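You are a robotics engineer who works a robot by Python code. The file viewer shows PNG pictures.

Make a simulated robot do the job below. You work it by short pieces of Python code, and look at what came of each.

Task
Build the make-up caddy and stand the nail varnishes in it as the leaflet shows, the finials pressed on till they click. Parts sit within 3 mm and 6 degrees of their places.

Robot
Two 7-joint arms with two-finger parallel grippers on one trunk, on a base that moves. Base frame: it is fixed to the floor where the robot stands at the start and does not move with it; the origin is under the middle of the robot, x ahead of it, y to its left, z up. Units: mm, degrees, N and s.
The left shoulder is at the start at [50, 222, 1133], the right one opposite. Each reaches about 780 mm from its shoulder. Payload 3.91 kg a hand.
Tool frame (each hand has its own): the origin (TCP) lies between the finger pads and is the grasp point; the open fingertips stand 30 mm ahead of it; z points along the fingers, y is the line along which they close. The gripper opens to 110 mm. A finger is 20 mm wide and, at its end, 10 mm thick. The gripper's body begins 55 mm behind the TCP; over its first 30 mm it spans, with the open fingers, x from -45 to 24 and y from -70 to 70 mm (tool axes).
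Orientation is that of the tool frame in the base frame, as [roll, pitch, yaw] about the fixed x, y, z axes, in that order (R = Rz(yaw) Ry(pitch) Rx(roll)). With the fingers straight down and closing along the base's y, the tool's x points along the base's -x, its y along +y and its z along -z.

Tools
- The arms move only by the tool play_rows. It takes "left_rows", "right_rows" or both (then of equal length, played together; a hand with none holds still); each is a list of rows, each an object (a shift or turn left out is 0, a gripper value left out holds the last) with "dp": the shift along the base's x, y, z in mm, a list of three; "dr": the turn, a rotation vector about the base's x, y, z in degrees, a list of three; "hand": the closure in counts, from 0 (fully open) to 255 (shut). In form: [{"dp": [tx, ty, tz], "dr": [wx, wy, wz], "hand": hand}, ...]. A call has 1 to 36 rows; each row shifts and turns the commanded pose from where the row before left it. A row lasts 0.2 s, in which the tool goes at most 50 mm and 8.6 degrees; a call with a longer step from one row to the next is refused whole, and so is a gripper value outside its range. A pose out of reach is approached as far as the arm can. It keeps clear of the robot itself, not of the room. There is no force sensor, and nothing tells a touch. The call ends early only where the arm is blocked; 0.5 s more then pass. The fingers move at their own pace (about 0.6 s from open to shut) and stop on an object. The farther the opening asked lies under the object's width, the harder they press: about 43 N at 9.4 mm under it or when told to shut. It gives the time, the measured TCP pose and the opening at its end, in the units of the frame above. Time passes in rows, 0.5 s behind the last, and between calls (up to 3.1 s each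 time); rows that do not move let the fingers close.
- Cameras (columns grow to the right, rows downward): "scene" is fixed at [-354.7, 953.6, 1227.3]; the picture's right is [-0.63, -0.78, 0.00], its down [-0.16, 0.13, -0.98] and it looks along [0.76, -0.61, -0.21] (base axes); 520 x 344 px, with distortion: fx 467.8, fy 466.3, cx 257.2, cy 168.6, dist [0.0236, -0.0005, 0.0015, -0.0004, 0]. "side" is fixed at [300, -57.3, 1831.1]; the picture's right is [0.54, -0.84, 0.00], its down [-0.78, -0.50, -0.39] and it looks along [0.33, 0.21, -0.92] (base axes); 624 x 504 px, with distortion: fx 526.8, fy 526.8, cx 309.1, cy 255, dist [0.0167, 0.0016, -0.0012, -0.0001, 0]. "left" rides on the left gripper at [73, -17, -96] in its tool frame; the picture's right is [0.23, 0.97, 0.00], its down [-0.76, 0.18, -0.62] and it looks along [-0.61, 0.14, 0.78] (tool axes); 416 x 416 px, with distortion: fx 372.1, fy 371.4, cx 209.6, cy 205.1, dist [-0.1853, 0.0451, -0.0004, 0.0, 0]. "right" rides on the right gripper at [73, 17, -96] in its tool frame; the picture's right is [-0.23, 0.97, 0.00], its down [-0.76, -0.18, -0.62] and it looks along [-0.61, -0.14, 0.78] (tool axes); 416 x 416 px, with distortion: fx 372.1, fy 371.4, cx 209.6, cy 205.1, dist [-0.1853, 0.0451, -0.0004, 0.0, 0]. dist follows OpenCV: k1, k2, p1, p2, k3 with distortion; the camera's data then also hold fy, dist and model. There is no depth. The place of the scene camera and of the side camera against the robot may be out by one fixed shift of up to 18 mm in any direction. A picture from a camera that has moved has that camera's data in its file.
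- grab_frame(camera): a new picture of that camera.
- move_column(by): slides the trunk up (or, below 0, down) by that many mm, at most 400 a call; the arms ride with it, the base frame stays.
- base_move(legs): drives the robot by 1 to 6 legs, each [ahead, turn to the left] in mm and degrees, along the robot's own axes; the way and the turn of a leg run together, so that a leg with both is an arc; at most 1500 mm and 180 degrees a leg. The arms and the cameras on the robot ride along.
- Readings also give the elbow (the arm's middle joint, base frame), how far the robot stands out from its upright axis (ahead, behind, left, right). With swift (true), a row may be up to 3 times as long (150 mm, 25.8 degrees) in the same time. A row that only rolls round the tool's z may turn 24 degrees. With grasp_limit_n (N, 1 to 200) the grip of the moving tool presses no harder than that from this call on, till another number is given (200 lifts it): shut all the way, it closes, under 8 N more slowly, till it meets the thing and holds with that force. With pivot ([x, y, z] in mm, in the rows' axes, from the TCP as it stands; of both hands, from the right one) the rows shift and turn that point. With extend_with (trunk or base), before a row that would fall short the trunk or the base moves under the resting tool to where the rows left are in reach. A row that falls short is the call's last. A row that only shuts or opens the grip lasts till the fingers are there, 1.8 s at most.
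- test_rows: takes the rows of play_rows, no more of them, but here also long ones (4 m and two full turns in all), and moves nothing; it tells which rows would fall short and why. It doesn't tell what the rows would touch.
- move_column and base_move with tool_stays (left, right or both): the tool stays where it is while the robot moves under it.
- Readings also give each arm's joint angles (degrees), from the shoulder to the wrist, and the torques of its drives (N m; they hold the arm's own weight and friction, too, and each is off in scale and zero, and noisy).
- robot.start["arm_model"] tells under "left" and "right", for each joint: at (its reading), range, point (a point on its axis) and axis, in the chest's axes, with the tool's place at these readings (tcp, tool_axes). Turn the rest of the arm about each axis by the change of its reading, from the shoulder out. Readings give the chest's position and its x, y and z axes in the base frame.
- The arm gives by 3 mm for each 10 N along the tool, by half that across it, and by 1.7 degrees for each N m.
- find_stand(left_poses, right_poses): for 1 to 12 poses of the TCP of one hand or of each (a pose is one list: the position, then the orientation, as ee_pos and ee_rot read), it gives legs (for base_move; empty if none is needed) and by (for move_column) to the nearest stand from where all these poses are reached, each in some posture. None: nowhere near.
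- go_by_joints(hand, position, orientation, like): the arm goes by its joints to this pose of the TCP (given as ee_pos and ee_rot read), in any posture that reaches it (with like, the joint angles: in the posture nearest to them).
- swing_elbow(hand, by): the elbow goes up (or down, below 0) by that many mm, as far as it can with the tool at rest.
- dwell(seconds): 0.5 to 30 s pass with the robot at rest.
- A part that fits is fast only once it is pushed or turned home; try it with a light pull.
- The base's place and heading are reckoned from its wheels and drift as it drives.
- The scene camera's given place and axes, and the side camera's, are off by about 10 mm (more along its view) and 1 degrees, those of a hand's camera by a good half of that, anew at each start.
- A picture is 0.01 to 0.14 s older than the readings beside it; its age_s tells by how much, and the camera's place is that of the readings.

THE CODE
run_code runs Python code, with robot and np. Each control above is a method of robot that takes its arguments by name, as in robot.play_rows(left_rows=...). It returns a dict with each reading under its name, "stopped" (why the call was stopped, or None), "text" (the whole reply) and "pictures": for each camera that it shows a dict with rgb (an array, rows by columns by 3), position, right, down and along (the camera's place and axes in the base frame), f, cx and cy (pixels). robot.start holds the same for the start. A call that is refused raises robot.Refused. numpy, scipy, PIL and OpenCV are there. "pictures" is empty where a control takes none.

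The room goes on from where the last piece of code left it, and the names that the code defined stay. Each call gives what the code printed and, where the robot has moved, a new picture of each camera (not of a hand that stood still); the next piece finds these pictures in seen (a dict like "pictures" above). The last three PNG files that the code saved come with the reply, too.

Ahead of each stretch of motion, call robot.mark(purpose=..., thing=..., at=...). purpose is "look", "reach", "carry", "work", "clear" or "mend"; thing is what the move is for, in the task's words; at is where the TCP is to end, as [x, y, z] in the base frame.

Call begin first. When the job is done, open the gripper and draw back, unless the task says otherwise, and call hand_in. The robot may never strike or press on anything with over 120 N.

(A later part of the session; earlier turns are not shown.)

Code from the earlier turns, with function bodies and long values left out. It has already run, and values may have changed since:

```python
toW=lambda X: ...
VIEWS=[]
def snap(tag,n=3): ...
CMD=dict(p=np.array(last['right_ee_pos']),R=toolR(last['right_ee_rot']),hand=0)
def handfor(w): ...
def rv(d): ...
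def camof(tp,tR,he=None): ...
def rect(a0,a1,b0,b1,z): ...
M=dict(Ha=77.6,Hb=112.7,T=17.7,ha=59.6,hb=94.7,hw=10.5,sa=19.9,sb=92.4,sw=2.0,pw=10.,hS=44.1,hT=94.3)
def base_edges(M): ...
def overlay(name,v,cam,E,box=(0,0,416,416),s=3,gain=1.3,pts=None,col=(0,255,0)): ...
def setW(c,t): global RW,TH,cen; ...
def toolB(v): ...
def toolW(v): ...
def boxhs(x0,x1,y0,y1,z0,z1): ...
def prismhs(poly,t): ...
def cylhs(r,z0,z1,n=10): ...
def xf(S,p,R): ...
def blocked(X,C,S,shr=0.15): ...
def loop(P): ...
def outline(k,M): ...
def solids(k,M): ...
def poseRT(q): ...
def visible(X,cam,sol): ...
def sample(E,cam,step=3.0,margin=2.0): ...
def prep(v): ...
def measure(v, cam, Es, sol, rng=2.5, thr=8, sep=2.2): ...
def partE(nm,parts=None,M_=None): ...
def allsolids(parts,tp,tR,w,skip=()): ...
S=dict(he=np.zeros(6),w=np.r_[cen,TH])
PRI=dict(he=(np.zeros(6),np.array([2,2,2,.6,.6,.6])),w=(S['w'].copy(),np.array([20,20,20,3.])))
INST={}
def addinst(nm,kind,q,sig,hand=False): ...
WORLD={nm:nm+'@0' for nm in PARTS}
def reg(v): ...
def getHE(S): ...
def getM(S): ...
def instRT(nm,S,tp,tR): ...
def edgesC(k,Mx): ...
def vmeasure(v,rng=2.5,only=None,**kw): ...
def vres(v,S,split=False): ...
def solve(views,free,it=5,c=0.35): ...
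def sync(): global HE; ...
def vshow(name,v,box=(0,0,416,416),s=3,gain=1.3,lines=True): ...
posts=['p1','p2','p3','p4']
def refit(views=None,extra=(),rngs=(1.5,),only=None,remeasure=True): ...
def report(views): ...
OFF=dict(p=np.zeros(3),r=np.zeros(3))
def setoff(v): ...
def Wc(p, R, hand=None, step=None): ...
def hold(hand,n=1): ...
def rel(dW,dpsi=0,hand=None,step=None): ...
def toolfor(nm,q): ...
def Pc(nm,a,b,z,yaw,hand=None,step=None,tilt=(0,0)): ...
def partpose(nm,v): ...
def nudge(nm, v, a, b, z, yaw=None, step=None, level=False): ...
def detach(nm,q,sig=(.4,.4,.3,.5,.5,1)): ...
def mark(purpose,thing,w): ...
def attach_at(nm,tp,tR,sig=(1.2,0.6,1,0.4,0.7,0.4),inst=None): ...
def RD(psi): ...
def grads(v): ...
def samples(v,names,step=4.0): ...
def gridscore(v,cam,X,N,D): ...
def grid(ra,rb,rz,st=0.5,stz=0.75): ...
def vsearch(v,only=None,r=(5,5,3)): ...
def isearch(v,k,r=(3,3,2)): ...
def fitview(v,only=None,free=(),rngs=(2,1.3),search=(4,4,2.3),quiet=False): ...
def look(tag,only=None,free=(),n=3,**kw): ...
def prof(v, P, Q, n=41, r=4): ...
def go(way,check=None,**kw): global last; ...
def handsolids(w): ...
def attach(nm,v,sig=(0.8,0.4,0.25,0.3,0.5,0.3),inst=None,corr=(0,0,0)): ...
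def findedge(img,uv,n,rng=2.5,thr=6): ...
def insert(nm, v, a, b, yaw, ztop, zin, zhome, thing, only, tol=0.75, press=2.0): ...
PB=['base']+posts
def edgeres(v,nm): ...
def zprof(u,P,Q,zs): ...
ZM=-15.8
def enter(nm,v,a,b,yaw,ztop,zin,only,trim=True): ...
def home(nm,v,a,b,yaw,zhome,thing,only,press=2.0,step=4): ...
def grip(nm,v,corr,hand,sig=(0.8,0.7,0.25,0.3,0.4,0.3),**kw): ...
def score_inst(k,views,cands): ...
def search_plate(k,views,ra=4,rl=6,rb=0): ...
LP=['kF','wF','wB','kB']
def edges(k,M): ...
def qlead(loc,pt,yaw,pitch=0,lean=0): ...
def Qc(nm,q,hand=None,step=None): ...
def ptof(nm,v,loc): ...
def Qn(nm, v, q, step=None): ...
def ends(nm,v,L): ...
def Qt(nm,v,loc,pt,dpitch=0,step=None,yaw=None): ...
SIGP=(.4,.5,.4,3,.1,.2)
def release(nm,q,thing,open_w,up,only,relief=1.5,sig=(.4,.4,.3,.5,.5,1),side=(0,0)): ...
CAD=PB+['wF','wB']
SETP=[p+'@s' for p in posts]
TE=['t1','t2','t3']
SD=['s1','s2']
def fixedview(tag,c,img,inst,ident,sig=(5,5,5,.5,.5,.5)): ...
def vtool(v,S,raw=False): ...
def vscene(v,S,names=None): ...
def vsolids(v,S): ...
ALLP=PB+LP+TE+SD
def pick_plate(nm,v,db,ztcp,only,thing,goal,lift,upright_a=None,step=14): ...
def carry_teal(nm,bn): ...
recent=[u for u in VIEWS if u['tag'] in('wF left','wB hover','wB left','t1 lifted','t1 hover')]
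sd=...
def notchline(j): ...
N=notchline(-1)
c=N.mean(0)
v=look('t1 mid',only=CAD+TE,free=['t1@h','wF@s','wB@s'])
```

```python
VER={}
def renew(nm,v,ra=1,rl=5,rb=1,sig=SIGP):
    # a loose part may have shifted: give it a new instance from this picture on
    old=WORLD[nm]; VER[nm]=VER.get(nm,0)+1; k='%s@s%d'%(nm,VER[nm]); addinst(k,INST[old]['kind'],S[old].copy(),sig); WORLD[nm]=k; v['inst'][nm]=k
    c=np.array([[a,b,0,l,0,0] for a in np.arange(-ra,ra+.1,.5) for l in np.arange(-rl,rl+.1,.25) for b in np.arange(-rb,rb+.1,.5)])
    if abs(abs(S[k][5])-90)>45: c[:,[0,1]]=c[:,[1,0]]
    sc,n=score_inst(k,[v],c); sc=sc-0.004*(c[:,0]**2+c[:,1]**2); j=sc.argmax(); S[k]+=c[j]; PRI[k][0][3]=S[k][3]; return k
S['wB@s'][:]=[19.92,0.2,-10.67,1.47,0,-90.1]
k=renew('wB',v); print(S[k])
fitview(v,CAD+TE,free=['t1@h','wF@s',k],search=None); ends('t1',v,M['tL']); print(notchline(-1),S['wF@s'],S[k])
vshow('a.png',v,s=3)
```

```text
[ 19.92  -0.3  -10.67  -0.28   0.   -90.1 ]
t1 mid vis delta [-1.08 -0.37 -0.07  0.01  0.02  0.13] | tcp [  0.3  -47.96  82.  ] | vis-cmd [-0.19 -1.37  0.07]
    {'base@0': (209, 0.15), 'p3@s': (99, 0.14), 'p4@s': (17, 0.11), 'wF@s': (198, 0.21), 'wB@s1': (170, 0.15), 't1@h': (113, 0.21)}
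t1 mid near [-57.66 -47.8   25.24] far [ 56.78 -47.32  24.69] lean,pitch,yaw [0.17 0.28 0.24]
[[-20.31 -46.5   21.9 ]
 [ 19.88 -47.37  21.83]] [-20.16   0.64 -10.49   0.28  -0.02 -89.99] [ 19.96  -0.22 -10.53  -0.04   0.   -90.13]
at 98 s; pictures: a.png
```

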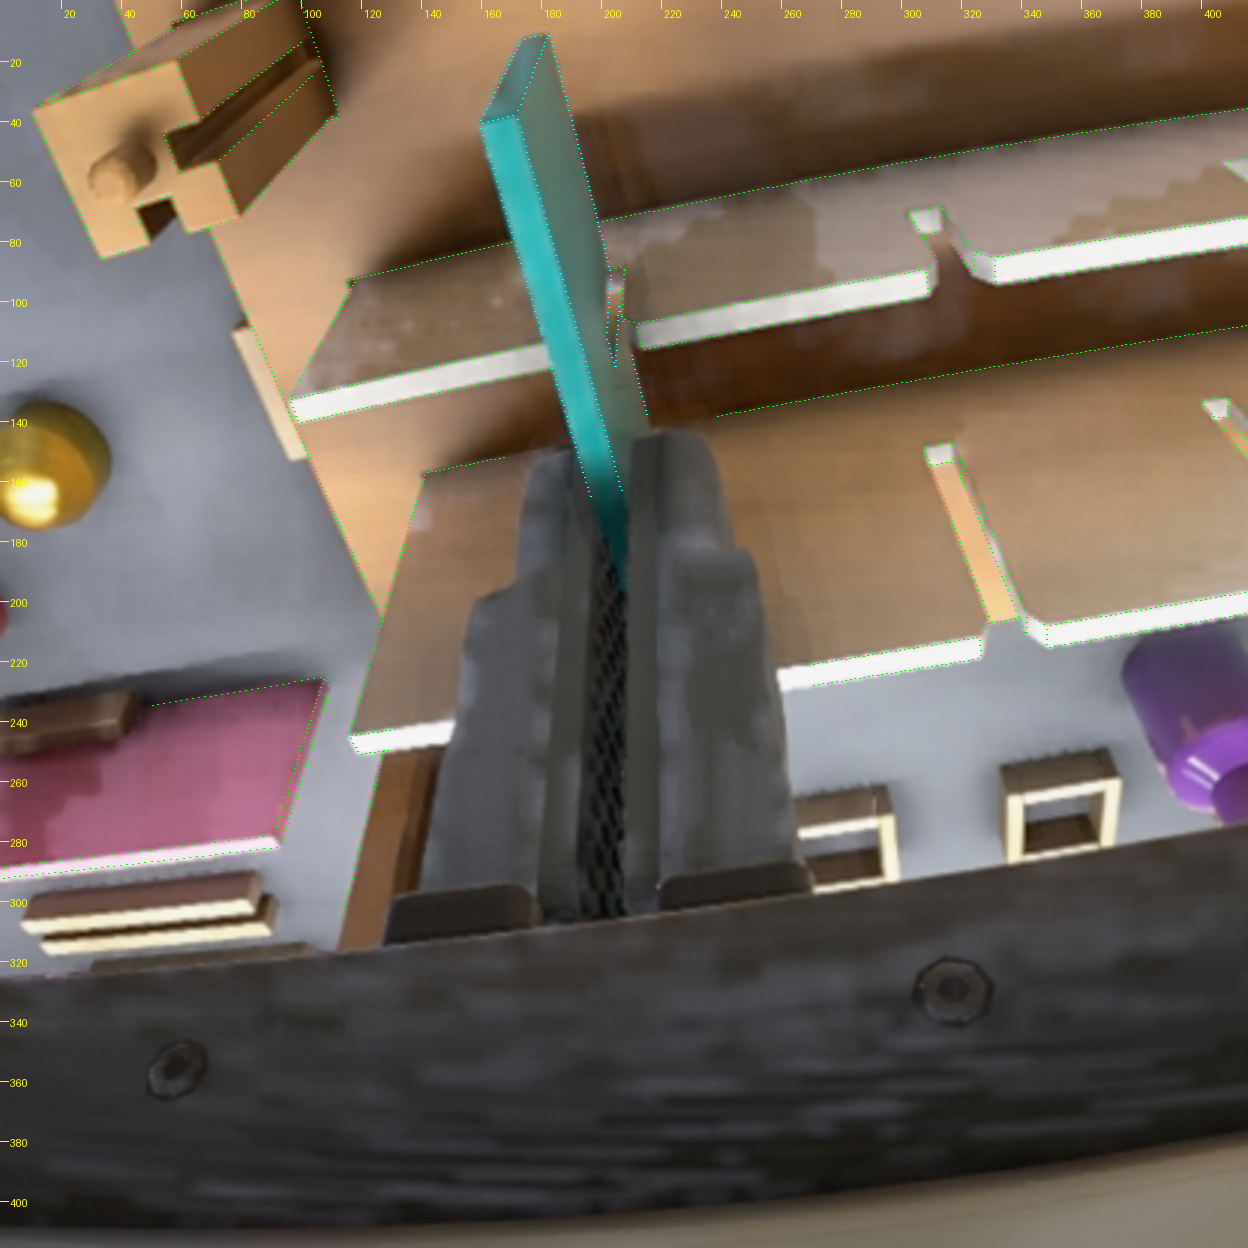

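```python
def teal_down(nm,v,j,thing='teal divider'):
    N=notchline(j); c=N.mean(0); yaw=np.degrees(np.arctan2(N[1,1]-N[0,1],N[1,0]-N[0,0]))*0.3
    go([Qn(nm,v,[c[0]*0.5,c[1],23.5,0,0,yaw]),Qn(nm,v,[c[0]*0.5,c[1],16,0,0,yaw],step=2.6)])
    v=look(nm+' in',only=CAD+TE,free=[nm+'@h'],search=(3,3,5)); q=ends(nm,v,M['tL'])
    if q[2]>17.6: print('NOT IN'); return v,False
    setoff(v); mark('work',thing,[0,c[1],57])
    go([Qn(nm,v,[0,c[1],-2,0,0,yaw],step=4.6)])
    v=look(nm+' home',only=CAD+TE,free=[nm+'@h'],search=(3,3,4)); q=ends(nm,v,M['tL']); return v,q[2]<0.8
v,ok=teal_down('t1',v,-1); print(ok)
vshow('a.png',v,s=3)
```

```text
t 98.9 stopped None W [ -1.75 -46.46  72.58] err(W) [-2.29 -0.67 -0.39] rot err [-0.06  0.37  0.09] width 2.8 chest z 1131.4
   q [76.8, 70.9, -83.4, 117.1, -96.5, 87.2, -92.9] tau [8.87, 0.34, 6.13, -0.07, 0.15, -0.11, -0.06]
t1 in vis delta [ 0.52 -0.87  4.21 -0.07  0.05  0.13] | tcp [ -0.65 -47.31  77.07] | vis-cmd [-1.19 -1.52  4.1 ]
    {'base@0': (23, 0.96), 'p3@s': (61, 0.3), 'p4@s': (15, 0.38), 'wF@s': (183, 0.15), 'wB@s1': (126, 0.44), 't1@h': (114, 0.21)}
t1 in near [-58.46 -47.16  20.14] far [ 55.99 -47.74  19.94] lean,pitch,yaw [-0.34  0.1  -0.29]
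NOT IN
False
at 99 s; pictures: scene, right, side, a.png
```

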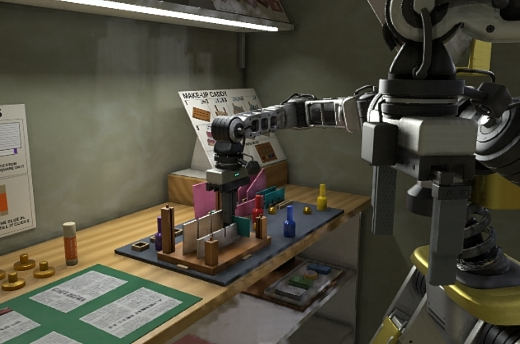

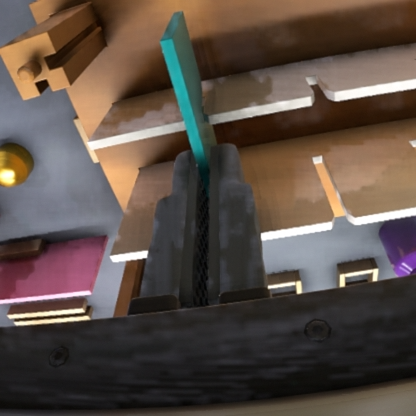

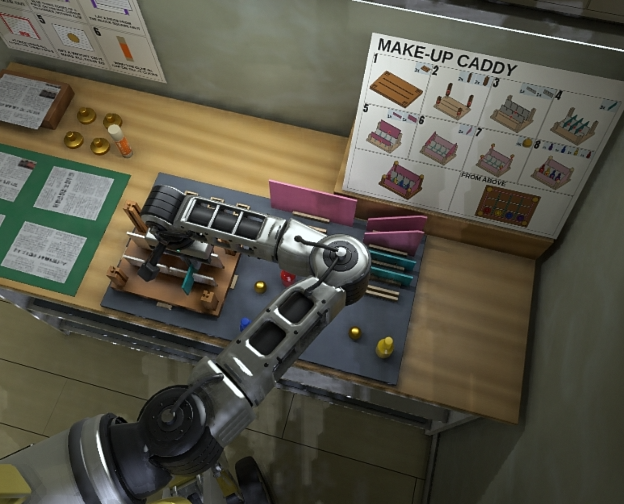

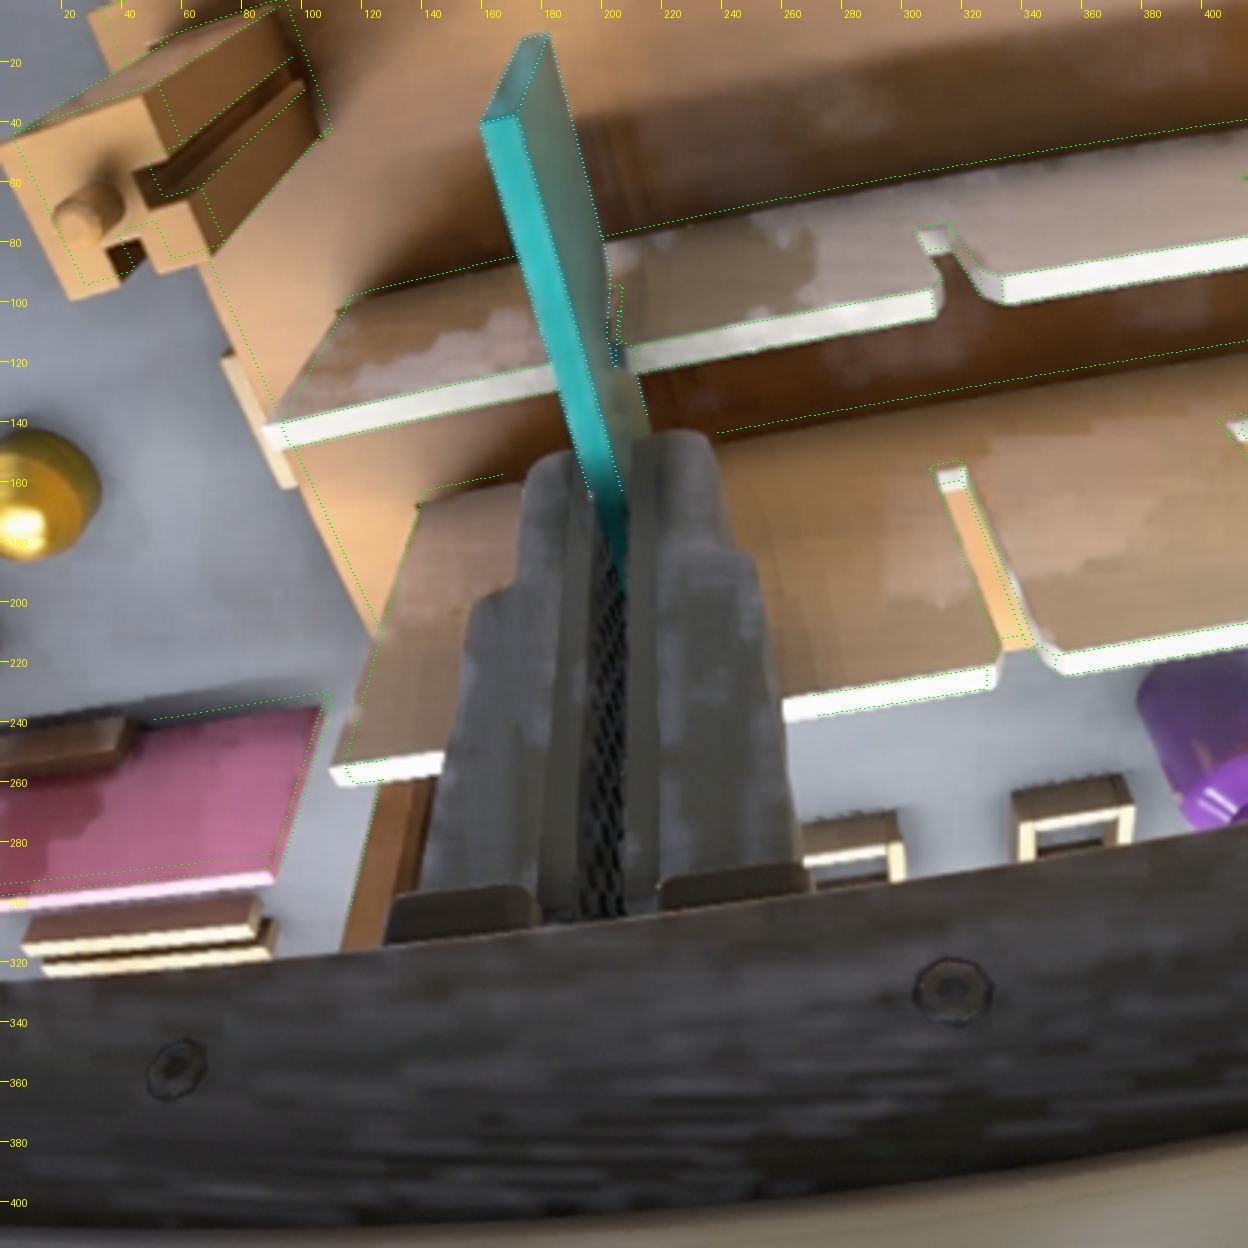

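```python
def fitcad(v,loose,held=None,search=(2.5,2.5,1.5),extra=(),quiet=False,rl=3.5,posts_free=False):
    S[v['id']][:]=0; vsearch(v,PB+list(extra),search)
    vmeasure(v,1.6,PB+list(extra)); solve([v],[v['id']])
    ks=[]
    for nm in loose:
        if nm in posts:
            old=WORLD[nm]; VER[nm]=VER.get(nm,0)+1; k='%s@s%d'%(nm,VER[nm]); addinst(k,INST[old]['kind'],S[old].copy(),(.3,.3,.15,.8,.8,1)); WORLD[nm]=k; v['inst'][nm]=k; ks.append(k)
        else: ks.append(renew(nm,v,ra=.5,rl=rl,rb=.5,sig=(.4,.5,.2,2,.1,.2)))
    only=[n for n,k in v['inst'].items() if '@0' not in k or n=='base']+list(extra)
    fitview(v,only,free=ks+([WORLD[held]] if held else []),search=None,rngs=(1.6,1.3),quiet=quiet)
    if not quiet: print('   ',{n:S[WORLD[n]].round(2).tolist() for n in loose})
def lookcad(tag,loose,held=None,**kw):
    v=snap(tag); reg(v); fitcad(v,loose,held,**kw); return v
fitcad(v,['wF','wB'],'t1',extra=['kF']); q=ends('t1',v,M['tL']); vshow('a.png',v,s=3)
```

```text
t1 in vis delta [ 0.26 -0.6   0.07  0.03  0.03  0.13] | tcp [ -0.92 -47.04  72.93] | vis-cmd [-1.46 -1.25 -0.04]
    {'base@0': (207, 0.17), 'p3@s': (113, 0.16), 'p4@s': (15, 0.17), 'kF@0': (81, 0.28), 'wF@s1': (205, 0.27), 'wB@s2': (166, 0.12), 't1@h': (111, 0.18)}
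    {'wF': [-20.21, 0.48, -10.53, 2.48, 0.0, -90.08], 'wB': [20.12, 0.33, -10.54, 2.97, 0.01, -90.09]}
t1 in near [-58.69 -46.79  15.98] far [ 55.76 -47.36  15.83] lean,pitch,yaw [-0.24  0.08 -0.29]
at 99 s; pictures: a.png
```

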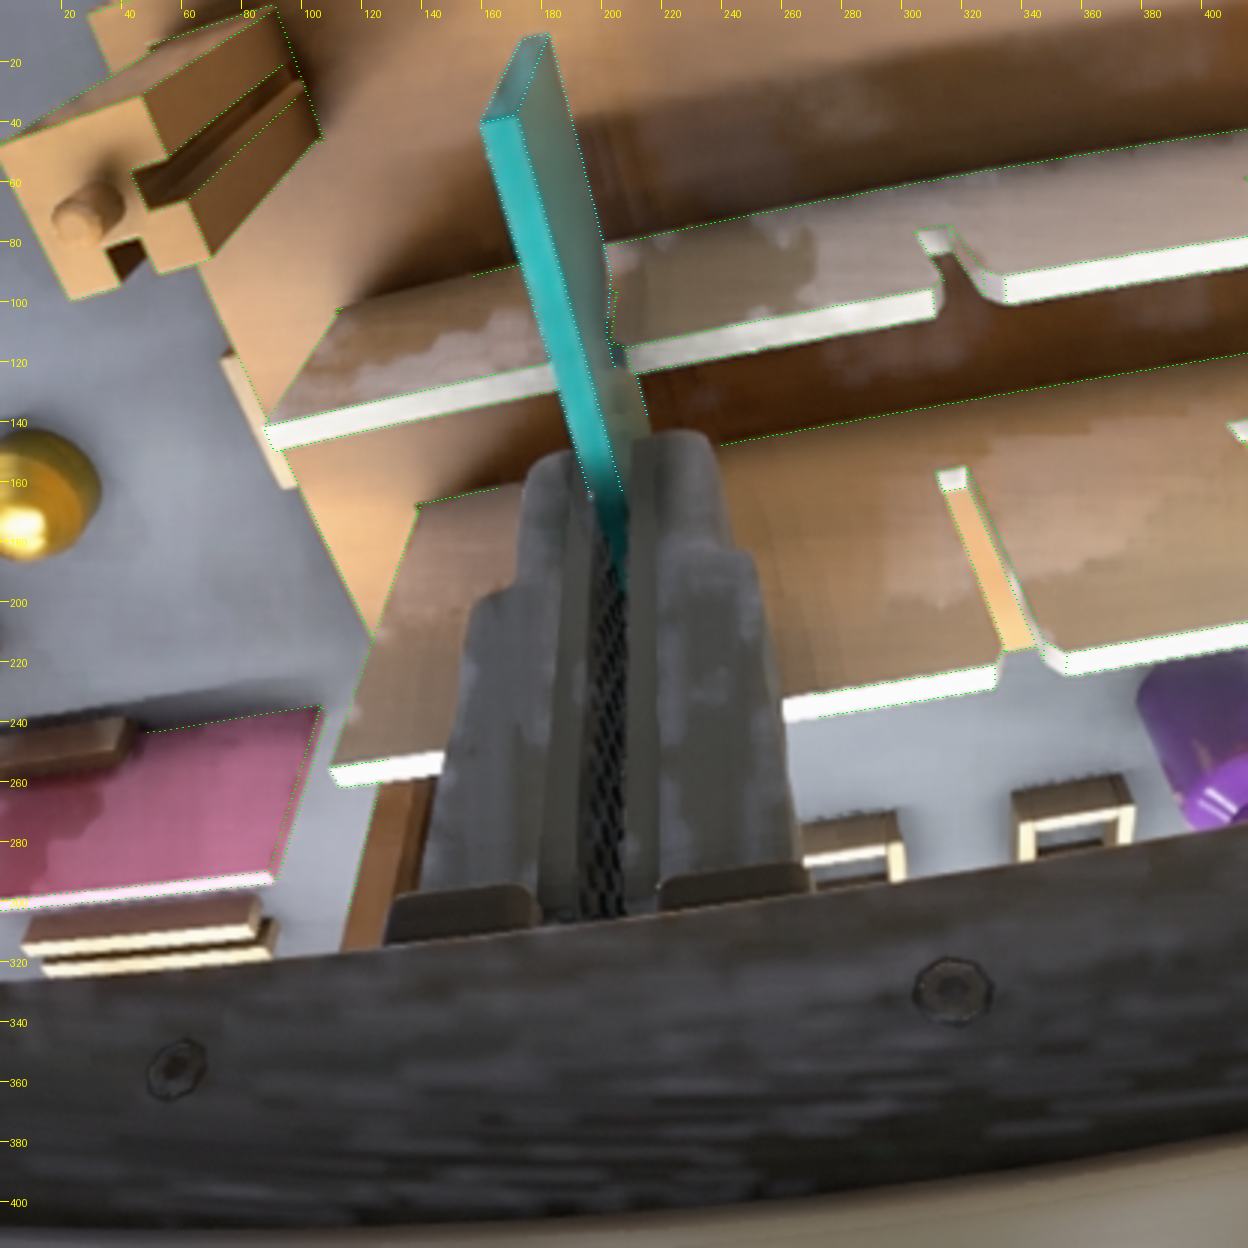

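```python
import inspect
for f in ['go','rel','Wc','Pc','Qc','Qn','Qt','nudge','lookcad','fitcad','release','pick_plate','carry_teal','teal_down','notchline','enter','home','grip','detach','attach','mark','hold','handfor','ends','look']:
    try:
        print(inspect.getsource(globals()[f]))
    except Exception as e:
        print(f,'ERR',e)
```

```text
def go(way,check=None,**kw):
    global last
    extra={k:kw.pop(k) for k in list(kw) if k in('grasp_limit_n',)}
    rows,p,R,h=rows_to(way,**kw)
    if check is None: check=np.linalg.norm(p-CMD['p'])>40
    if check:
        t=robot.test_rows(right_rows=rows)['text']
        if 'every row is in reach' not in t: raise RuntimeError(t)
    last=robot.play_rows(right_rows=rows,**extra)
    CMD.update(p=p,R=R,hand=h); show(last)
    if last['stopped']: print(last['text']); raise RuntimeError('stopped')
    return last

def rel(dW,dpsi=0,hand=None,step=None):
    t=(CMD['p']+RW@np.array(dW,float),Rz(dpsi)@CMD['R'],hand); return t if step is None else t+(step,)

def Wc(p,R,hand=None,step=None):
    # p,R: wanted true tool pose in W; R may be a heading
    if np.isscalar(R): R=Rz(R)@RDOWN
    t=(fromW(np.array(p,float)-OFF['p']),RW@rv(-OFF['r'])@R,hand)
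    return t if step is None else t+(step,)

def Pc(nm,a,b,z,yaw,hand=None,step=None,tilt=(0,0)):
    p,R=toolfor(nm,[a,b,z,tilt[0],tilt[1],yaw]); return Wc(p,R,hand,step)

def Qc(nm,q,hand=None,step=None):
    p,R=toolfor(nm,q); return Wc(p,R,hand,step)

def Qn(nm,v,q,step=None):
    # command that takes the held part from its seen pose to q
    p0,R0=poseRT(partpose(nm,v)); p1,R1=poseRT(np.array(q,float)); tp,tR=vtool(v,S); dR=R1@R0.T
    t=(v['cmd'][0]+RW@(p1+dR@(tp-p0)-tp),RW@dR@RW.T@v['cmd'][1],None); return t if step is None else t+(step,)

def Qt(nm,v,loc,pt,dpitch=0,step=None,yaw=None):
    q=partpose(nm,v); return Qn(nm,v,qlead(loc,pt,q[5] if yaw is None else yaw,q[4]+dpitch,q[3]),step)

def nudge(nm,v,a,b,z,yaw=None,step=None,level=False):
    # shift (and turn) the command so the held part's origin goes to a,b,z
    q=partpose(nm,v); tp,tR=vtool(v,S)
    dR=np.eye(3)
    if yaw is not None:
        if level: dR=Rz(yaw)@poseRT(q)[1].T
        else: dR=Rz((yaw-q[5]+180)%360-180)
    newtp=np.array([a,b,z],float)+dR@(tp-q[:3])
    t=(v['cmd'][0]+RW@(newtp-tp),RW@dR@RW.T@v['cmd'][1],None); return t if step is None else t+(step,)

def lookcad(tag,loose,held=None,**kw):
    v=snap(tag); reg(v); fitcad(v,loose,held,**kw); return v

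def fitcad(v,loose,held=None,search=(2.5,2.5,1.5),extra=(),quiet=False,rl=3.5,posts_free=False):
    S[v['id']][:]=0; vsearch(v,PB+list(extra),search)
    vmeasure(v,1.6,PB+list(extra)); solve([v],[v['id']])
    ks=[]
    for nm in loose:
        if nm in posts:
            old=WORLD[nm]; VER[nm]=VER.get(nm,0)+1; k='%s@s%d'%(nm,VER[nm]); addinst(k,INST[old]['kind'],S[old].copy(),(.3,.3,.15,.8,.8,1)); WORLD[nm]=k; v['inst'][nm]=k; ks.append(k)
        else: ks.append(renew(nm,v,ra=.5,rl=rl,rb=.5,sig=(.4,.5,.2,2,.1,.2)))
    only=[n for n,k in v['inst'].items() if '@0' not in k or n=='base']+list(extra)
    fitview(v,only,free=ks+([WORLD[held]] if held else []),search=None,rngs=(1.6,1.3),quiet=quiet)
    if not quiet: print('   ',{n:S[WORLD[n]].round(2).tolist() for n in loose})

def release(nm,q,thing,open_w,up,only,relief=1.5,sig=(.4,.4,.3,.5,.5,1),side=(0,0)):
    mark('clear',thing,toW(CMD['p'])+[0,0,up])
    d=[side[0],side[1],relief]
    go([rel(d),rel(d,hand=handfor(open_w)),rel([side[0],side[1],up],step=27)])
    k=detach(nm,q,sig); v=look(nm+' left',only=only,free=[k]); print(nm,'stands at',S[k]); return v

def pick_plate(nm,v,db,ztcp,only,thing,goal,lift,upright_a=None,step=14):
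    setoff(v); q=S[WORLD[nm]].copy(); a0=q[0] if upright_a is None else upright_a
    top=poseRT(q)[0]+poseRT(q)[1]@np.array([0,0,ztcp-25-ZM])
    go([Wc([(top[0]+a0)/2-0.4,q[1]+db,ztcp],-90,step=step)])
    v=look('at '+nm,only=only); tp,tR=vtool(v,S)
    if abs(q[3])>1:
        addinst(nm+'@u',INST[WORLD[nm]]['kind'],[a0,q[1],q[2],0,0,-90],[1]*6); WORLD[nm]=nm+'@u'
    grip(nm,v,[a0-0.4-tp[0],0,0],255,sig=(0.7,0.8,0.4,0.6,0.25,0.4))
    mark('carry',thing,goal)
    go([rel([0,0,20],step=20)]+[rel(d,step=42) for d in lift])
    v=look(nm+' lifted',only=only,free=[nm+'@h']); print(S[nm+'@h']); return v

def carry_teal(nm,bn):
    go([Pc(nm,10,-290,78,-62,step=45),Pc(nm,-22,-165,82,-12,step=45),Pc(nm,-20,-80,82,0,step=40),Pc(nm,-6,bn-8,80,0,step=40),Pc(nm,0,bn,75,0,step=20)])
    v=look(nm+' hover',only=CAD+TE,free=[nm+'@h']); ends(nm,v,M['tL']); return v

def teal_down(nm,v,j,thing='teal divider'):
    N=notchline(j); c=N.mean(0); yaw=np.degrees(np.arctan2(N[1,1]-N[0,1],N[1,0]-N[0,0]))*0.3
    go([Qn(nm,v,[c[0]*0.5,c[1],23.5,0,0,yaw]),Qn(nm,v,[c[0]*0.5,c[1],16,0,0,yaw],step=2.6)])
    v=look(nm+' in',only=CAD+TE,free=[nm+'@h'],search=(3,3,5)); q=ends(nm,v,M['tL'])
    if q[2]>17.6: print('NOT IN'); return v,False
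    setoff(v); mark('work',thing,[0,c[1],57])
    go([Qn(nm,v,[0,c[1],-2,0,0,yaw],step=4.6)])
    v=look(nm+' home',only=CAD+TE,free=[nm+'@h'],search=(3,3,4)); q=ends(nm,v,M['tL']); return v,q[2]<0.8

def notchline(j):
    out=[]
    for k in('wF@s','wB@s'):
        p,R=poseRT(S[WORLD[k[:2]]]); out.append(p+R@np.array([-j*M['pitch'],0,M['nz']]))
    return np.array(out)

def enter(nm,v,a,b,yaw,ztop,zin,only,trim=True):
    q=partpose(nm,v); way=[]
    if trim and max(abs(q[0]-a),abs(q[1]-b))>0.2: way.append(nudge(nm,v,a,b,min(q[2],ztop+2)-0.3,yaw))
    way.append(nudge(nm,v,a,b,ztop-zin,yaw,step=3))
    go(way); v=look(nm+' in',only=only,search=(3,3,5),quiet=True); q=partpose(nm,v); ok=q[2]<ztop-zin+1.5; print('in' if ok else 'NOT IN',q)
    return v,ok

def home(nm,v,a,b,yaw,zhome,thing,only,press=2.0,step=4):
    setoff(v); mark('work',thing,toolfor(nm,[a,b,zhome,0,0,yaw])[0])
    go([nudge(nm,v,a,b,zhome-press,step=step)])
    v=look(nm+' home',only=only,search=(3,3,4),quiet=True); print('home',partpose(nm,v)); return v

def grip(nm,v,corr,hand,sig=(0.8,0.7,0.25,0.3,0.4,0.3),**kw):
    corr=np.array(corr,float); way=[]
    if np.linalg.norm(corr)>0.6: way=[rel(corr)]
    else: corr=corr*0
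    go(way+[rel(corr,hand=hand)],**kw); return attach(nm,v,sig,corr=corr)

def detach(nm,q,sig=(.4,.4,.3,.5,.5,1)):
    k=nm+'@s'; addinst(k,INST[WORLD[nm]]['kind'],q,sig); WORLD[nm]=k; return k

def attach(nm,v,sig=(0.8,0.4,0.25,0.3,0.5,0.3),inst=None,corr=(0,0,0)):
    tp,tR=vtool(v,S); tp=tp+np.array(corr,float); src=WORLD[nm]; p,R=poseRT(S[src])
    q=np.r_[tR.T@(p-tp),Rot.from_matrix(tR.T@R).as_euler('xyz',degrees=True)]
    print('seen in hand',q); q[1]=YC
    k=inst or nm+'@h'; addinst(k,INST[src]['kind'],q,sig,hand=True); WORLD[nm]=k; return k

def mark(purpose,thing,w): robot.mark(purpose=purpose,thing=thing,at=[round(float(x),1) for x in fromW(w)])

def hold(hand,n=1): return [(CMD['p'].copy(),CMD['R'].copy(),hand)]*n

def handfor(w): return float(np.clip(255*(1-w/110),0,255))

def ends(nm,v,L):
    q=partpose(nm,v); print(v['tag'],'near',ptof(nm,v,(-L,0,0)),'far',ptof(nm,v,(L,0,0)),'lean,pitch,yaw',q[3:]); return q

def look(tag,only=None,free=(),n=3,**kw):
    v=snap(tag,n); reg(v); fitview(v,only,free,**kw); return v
at 99 s; pictures: none, as the robot has not moved
```

```python
print(partpose('t1',v), notchline(-1))
N=notchline(-1); c=N.mean(0); yaw=np.degrees(np.arctan2(N[1,1]-N[0,1],N[1,0]-N[0,0]))*0.3
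print(c,yaw)
setoff(v); mark('work','teal divider',toolfor('t1',[0,c[1],0,0,0,0])[0])
go([Qn('t1',v,[-0.2,c[1],11,0,0,yaw],step=2.6),Qn('t1',v,[-0.1,c[1],-1.8,0,0,yaw],step=4.4)])
v=lookcad('t1 home',['wF','wB'],'t1'); q=ends('t1',v,M['tL'])
vshow('a',v,None,2)
```

```text
[ -1.47 -47.07  15.9   -0.24   0.08  -0.29] [[-21.67 -46.67  21.81]
 [ 18.36 -46.81  21.78]]
[ -1.66 -46.74  21.8 ] -0.062059382933303084
t 100.2 stopped None W [  0.91 -46.1   57.78] err(W) [-0.93 -0.4   2.52] rot err [ 0.4   0.25 -0.03] width 2.8 chest z 1131.6
   q [74.9, 70.8, -84.2, 116.3, -98.2, 84.5, -93.5] tau [6.46, 0.51, 4.34, 0.52, 0.45, -0.47, -0.17]
t1 home vis delta [ 0.15 -0.84  0.83 -0.01 -0.03  0.1 ] | tcp [  0.86 -46.58  58.18] | vis-cmd [-0.98 -0.89  2.91]
    {'base@0': (229, 0.16), 'p3@s': (104, 0.13), 'p4@s': (4, 0.21), 'wF@s2': (220, 0.22), 'wB@s3': (180, 0.12), 't1@h': (99, 0.28)}
    {'wF': [-20.24, 0.61, -10.56, 0.43, 0.01, -90.04], 'wB': [20.18, 0.55, -10.55, 0.73, 0.0, -90.04]}
t1 home near [-56.74 -45.92   1.08] far [ 57.71 -46.33   1.21] lean,pitch,yaw [ 0.21 -0.07 -0.2 ]
Traceback (most recent call last):
  File "code80", line 8, in <module>
    vshow('a',v,None,2)
    ~~~~~^^^^^^^^^^^^^^
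  File "code25", line 89, in vshow
    im=zoom(None,v['cam']['rgb'],box,s,20 if s<6 else 10,gain=gain); d=ImageDraw.Draw(im)
  File "code2", line 37, in zoom
    x0,y0,x1,y1=box
    ^^^^^^^^^^^
TypeError: cannot unpack non-iterable NoneType object
at 100 s; pictures: scene, right, side
```

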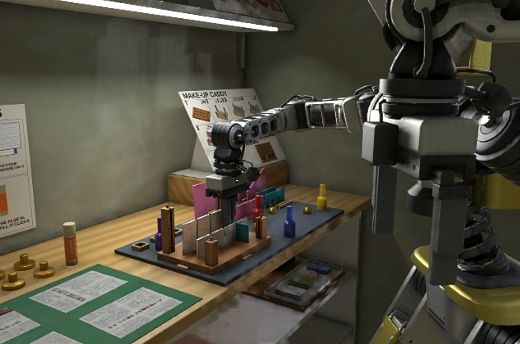

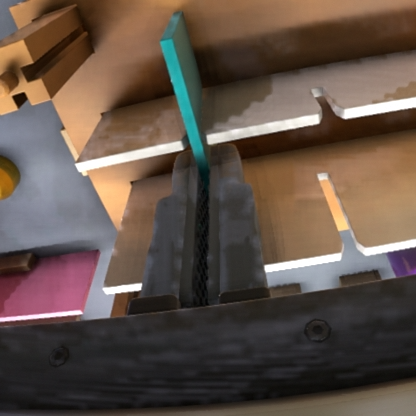

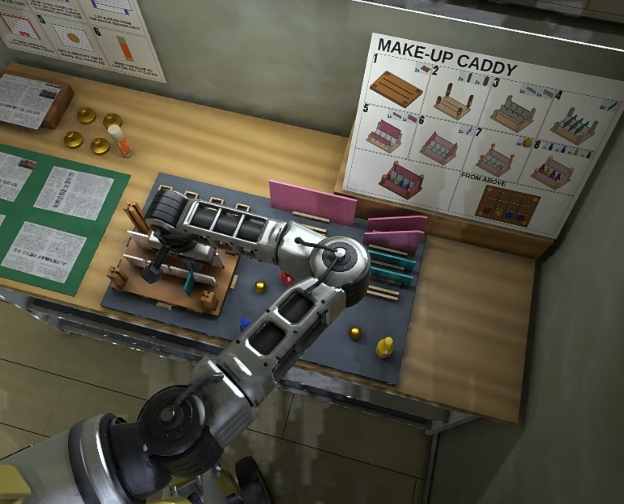

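```python
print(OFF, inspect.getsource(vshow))
vshow('a',v,(60,0,416,320),3)
```

```text
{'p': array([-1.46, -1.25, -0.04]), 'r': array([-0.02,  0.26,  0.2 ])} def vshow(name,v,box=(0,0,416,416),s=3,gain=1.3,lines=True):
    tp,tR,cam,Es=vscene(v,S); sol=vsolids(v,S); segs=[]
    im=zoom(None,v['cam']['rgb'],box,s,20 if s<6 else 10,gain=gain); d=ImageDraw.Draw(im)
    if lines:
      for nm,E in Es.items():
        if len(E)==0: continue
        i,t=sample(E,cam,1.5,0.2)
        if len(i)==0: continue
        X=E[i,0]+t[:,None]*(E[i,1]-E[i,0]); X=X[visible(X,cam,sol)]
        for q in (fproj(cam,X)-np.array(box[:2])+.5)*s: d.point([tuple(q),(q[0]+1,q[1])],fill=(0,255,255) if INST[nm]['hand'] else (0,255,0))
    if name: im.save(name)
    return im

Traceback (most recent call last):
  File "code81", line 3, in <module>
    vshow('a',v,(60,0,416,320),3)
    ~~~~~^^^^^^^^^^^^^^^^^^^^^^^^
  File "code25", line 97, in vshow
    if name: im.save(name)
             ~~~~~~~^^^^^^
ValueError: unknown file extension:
at 100 s; pictures: none, as the robot has not moved
```

```python
vshow('a.png',v,(60,0,416,320),3)
```

```text
at 100 s; pictures: a.png
```

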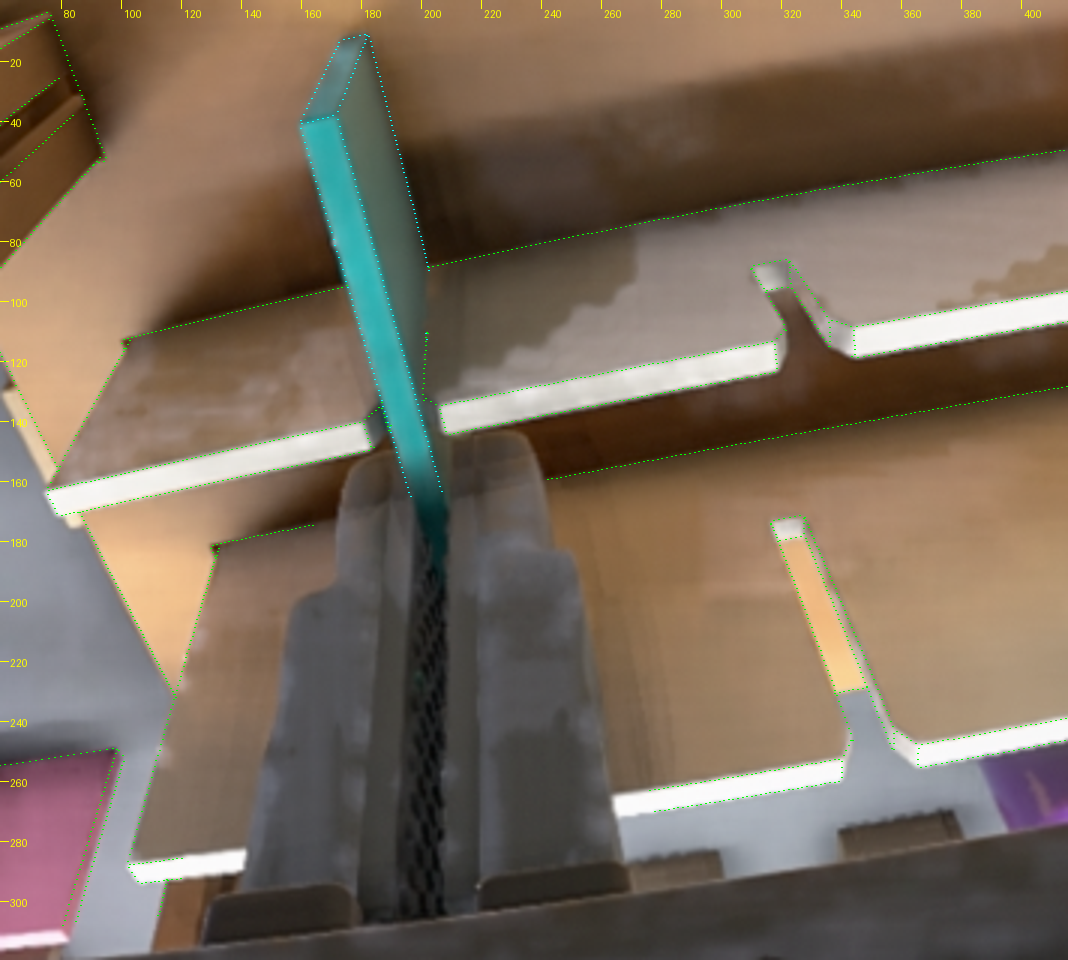

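```python
mark('clear','teal divider',toW(CMD['p'])+[0,0,58])
go([rel([0,0,2]),rel([0,0,2],hand=handfor(16)),rel([0,0,58],step=28)])
k=detach('t1',[0.4,-46.3,0.4,0,0,0],sig=(.6,.6,.8,1,.4,.5))
v=lookcad('t1 left',['wF','wB'],'t1'); print(S[k])
vshow('a.png',v,(0,0,416,320),3)
```

```text
t 101.5 stopped None W [ -0.71 -46.81 114.38] err(W) [-2.54 -1.12  1.12] rot err [ 0.1  -0.05 -0.03] width 15.6 chest z 1131.4
   q [80.4, 71.3, -79.4, 118.1, -92.3, 93.0, -92.7] tau [8.93, -0.34, 5.79, -0.31, 0.12, 0.04, -0.09]
t1 left vis delta [-0.04 -1.46 -0.28 -0.03 -0.    0.13] | tcp [ -0.99 -46.66 114.75] | vis-cmd [-2.82 -0.97  1.49]
    {'base@0': (255, 0.16), 'p3@s': (70, 0.13), 'wF@s3': (183, 0.11), 'wB@s4': (146, 0.13), 't1@s': (108, 0.22)}
    {'wF': [-20.25, 0.7, -10.55, -0.59, 0.01, -90.05], 'wB': [20.14, 0.68, -10.53, -0.1, -0.02, -90.08]}
[  0.55 -46.06   0.26   0.06   0.04  -0.02]
at 102 s; pictures: scene, right, side, a.png
```

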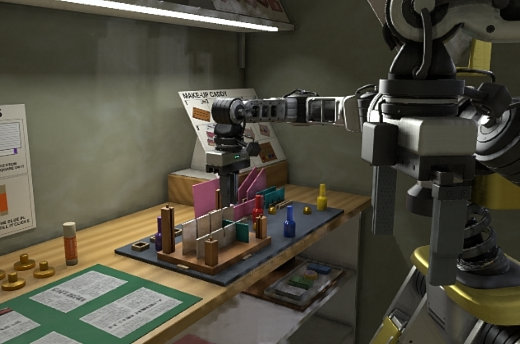

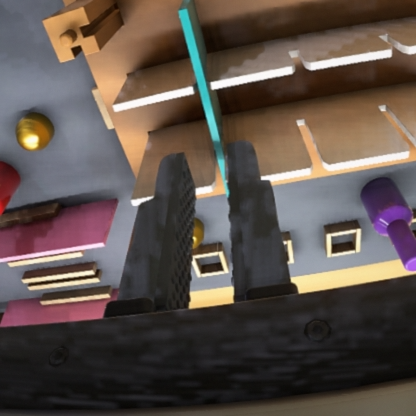

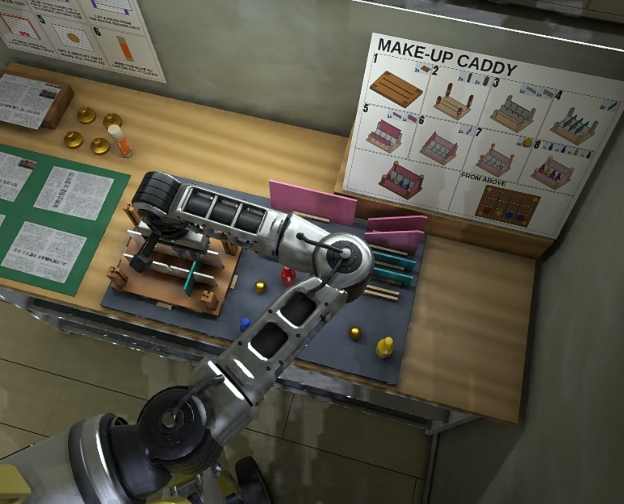

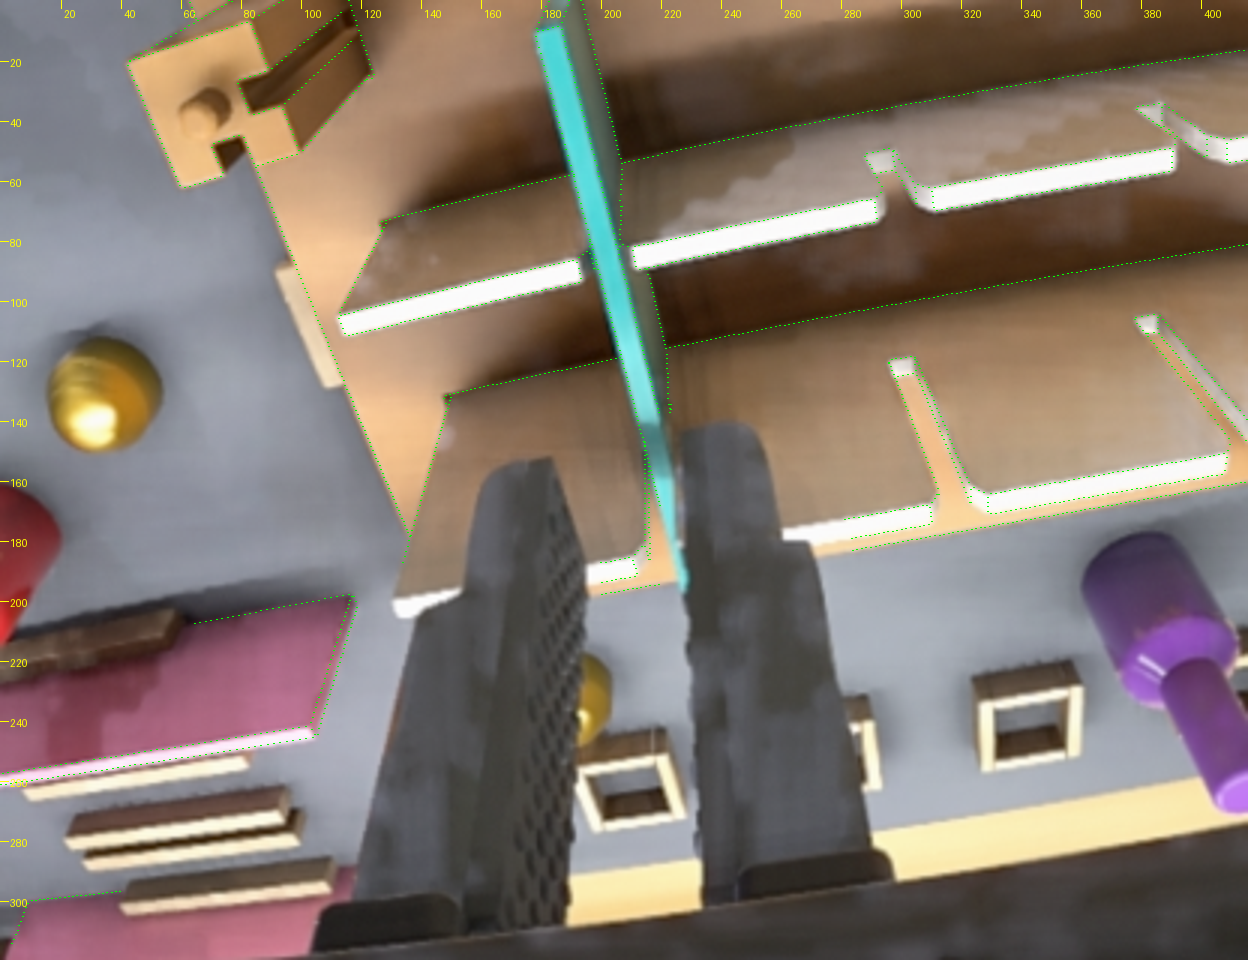

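```python
for w in VIEWS[-16:]:
    tp,tR=vtool(w,S); print(w['tag'],tp.round(1),(tp-toW(w['cmd'][0])).round(2))
print(WORLD); print({k:S[k].round(2).tolist() for k in ['t1@h','t2@0','t3@0']})
print(PB,CAD,LP,TE,SD,ALLP)
```

```text
wB lifted [ 113.  -189.4  162.1] [-0.78 -0.21  0.44]
wB hover [21.8 43.3 92.5] [-0.31  0.02 -0.52]
wB low [19.6 43.2 91.4] [-1.08 -0.02 -0.05]
wB corner [18.6 43.8 85.1] [-1.65  0.2  -0.37]
wB level [20.3 42.  83.6] [-0.74  0.25 -0.25]
wB home [19.8 40.9 76.8] [-0.56 -0.46  1.42]
wB left [ 18.2  40.7 127.5] [-2.34 -1.5   0.58]
to teal [  45.1 -333.8  104.1] [-0.9  -0.84 -0.95]
over t1 [  53.9 -398.7   64.3] [-0.11  0.27 -1.68]
at t1 [  50.7 -403.7   41.2] [-1.76 -0.03 -1.98]
t1 lifted [  39.5 -368.8  133.5] [-2.71 -0.12  2.35]
t1 hover [  1.6 -47.3 131.6] [-0.49 -0.61  0.11]
t1 mid [  0.3 -48.   82. ] [-0.19 -1.37  0.07]
t1 in [ -0.9 -47.   72.9] [-1.46 -1.25 -0.04]
t1 home [  0.9 -46.6  58.2] [-0.98 -0.89  2.91]
t1 left [ -1.  -46.7 114.8] [-2.82 -0.97  1.49]
{'base': 'base@0', 'p1': 'p1@s', 'p2': 'p2@s', 'p3': 'p3@s', 'p4': 'p4@s', 'kF': 'kF@0', 'wF': 'wF@s3', 'wB': 'wB@s4', 'kB': 'kB@0', 't1': 't1@s', 't2': 't2@0', 't3': 't3@0', 's1': 's1@0', 's2': 's2@0', 'purple': 'purple@0', 'red': 'red@0', 'yellow': 'yellow@0', 'blue': 'blue@0', 'f1': 'f1@0', 'f2': 'f2@0', 'f3': 'f3@0', 'f4': 'f4@0'}
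{'t1@h': [0.41, 0.3, 57.03, -179.94, 0.03, -179.93], 't2@0': [86.28, -403.83, -15.83, 0.38, -0.01, -89.96], 't3@0': [119.07, -403.66, -15.83, -0.21, -0.01, -89.91]}
['base', 'p1', 'p2', 'p3', 'p4'] ['base', 'p1', 'p2', 'p3', 'p4', 'wF', 'wB'] ['kF', 'wF', 'wB', 'kB'] ['t1', 't2', 't3'] ['s1', 's2'] ['base', 'p1', 'p2', 'p3', 'p4', 'kF', 'wF', 'wB', 'kB', 't1', 't2', 't3', 's1', 's2']
at 102 s; pictures: none, as the robot has not moved
```

```python
def offof(tag):
    w=[x for x in VIEWS if x['tag']==tag][-1]; setoff(w)
offof('over t1')
mark('reach','teal divider',[86.3,-403.8,41.5])
go([Wc([4,-150,118],-18,step=45),Wc([66,-345,104],-80,step=45),Wc([85.5,-400,76],-90,step=35),Wc([86,-403,66],-90,step=14)])
v=look('over t2',only=[n for n in ALLP if n not in CAD+['t1']])
vshow('a.png',v,(0,0,416,320),3)
```

```text
t 104.8 stopped None W [  84.52 -404.75   66.38] err(W) [-1.59 -1.48 -1.3 ] rot err [0.04 0.06 0.17] width 15.6 chest z 1132.5
   q [78.1, 112.4, -93.2, 90.3, -85.5, 75.8, -72.3] tau [0.94, 2.32, 6.74, -0.4, 0.06, -0.04, -0.03]
over t2 vis delta [ 0.64 -0.77 -0.84  0.04 -0.07  0.04] | tcp [  84.53 -405.22   66.  ] | vis-cmd [-1.58 -1.95 -1.67]
    {'t2@0': (115, 0.44), 't3@0': (159, 0.28), 's1@0': (166, 0.2)}
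at 105 s; pictures: scene, right, side, a.png
```

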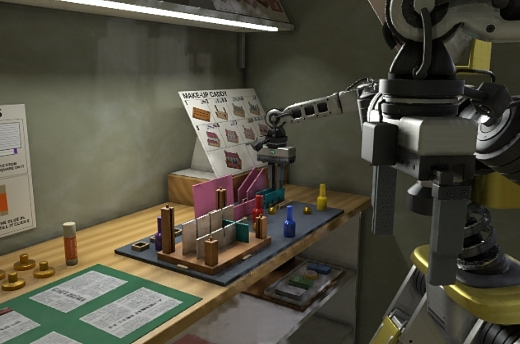

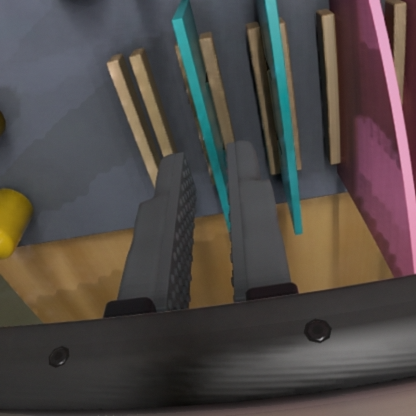

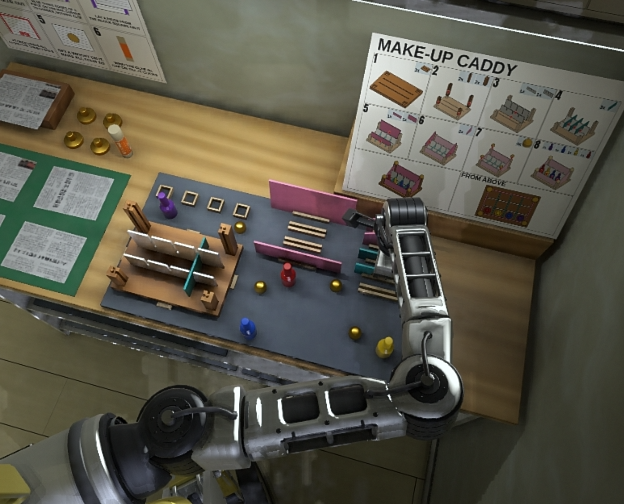

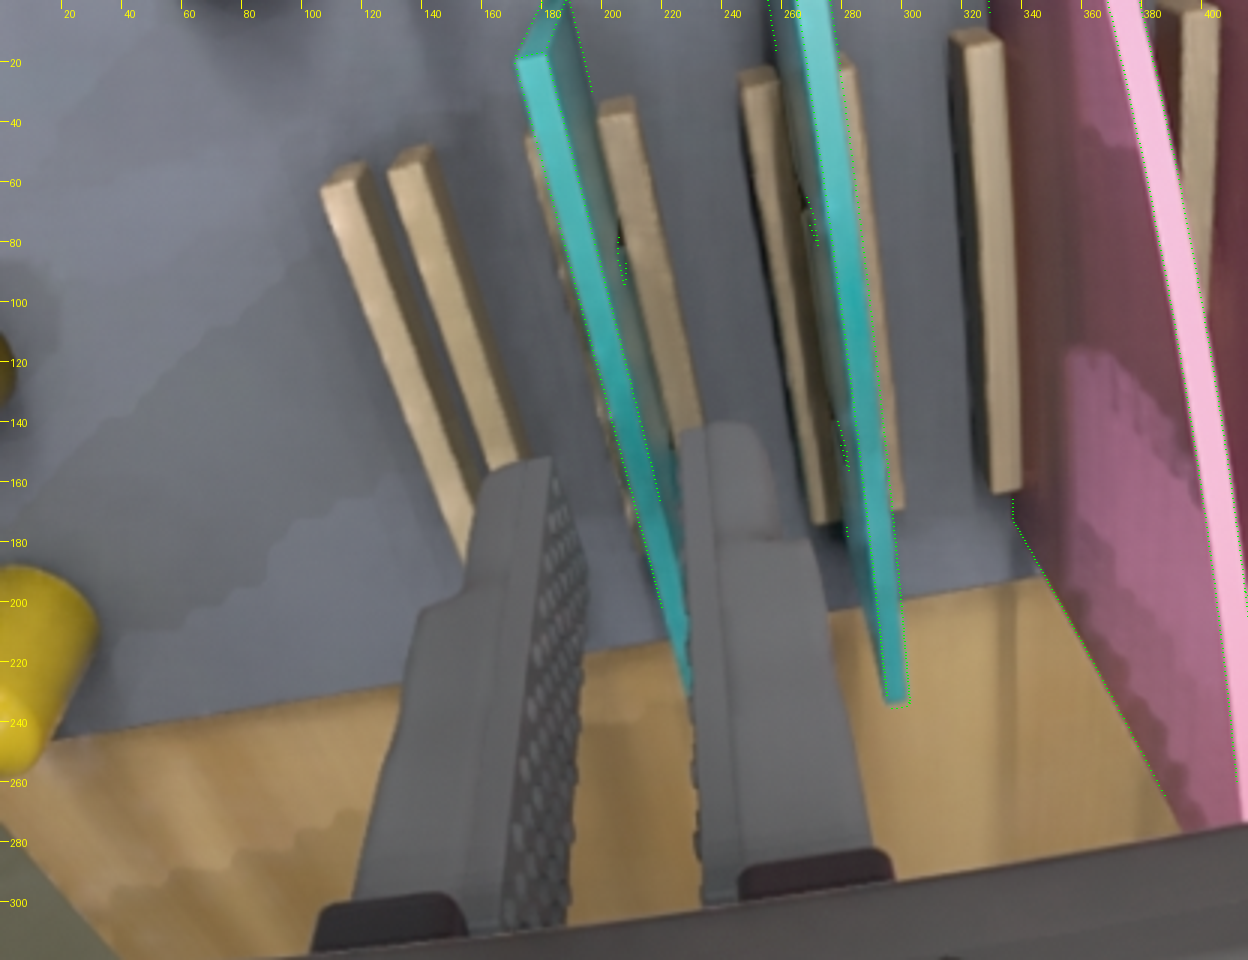

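```python
RK=['t3','s1','s2','kF','kB']
v=pick_plate('t2',v,0,41.5,RK+['t2'],'teal divider',[0,0,57],[[-5,8,55],[-22,35,88]])
vshow('a.png',v,(0,0,416,320),3)
```

```text
t 105.6 stopped None W [  85.32 -403.02   42.88] err(W) [-2.03 -1.14 -0.3 ] rot err [-0.15 -0.21 -0.05] width 15.6 chest z 1130.2
   q [78.2, 111.1, -97.2, 89.5, -85.5, 71.7, -71.6] tau [2.06, 2.07, 6.35, -0.64, 0.1, 0.08, -0.05]
at t2 vis delta [-0.69 -0.31 -0.74 -0.04  0.02  0.07] | tcp [  85.89 -403.44   41.67] | vis-cmd [-1.46 -1.56 -1.51]
    {'t2@0': (142, 0.28), 't3@0': (172, 0.2), 's1@0': (77, 0.53)}
t 106.1 stopped None W [  85.13 -402.96   43.08] err(W) [-2.22 -1.08 -0.1 ] rot err [-0.15 -0.21 -0.05] width 2.8 chest z 1130.4
   q [78.2, 111.1, -97.2, 89.5, -85.6, 71.7, -71.6] tau [1.81, 1.06, 6.29, -0.72, 0.12, 0.0, -0.11]
seen in hand [  -0.29    0.28   57.5  -179.72   -0.09  179.71]
t 107.4 stopped None W [  64.51 -368.58  130.88] err(W) [-0.84 -1.7  -0.3 ] rot err [-0.15 -0.21 -0.05] width 2.8 chest z 1130.3
   q [79.5, 115.6, -81.4, 100.7, -85.9, 88.1, -63.6] tau [1.22, 0.61, 6.13, -0.78, 0.22, -0.04, -0.13]
t2 lifted vis delta [ 0.63 -0.23 -2.54  0.05 -0.09 -0.01] | tcp [  64.88 -368.74  129.88] | vis-cmd [-0.47 -1.86 -1.29]
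    {'kF@0': (2, 0.62), 't2@h': (120, 0.12), 't3@0': (127, 0.27), 's1@0': (180, 0.18), 's2@0': (16, 1.06)}
[  -0.39    0.6    57.58 -180.01   -0.11  179.9 ]
at 107 s; pictures: scene, right, side, a.png
```

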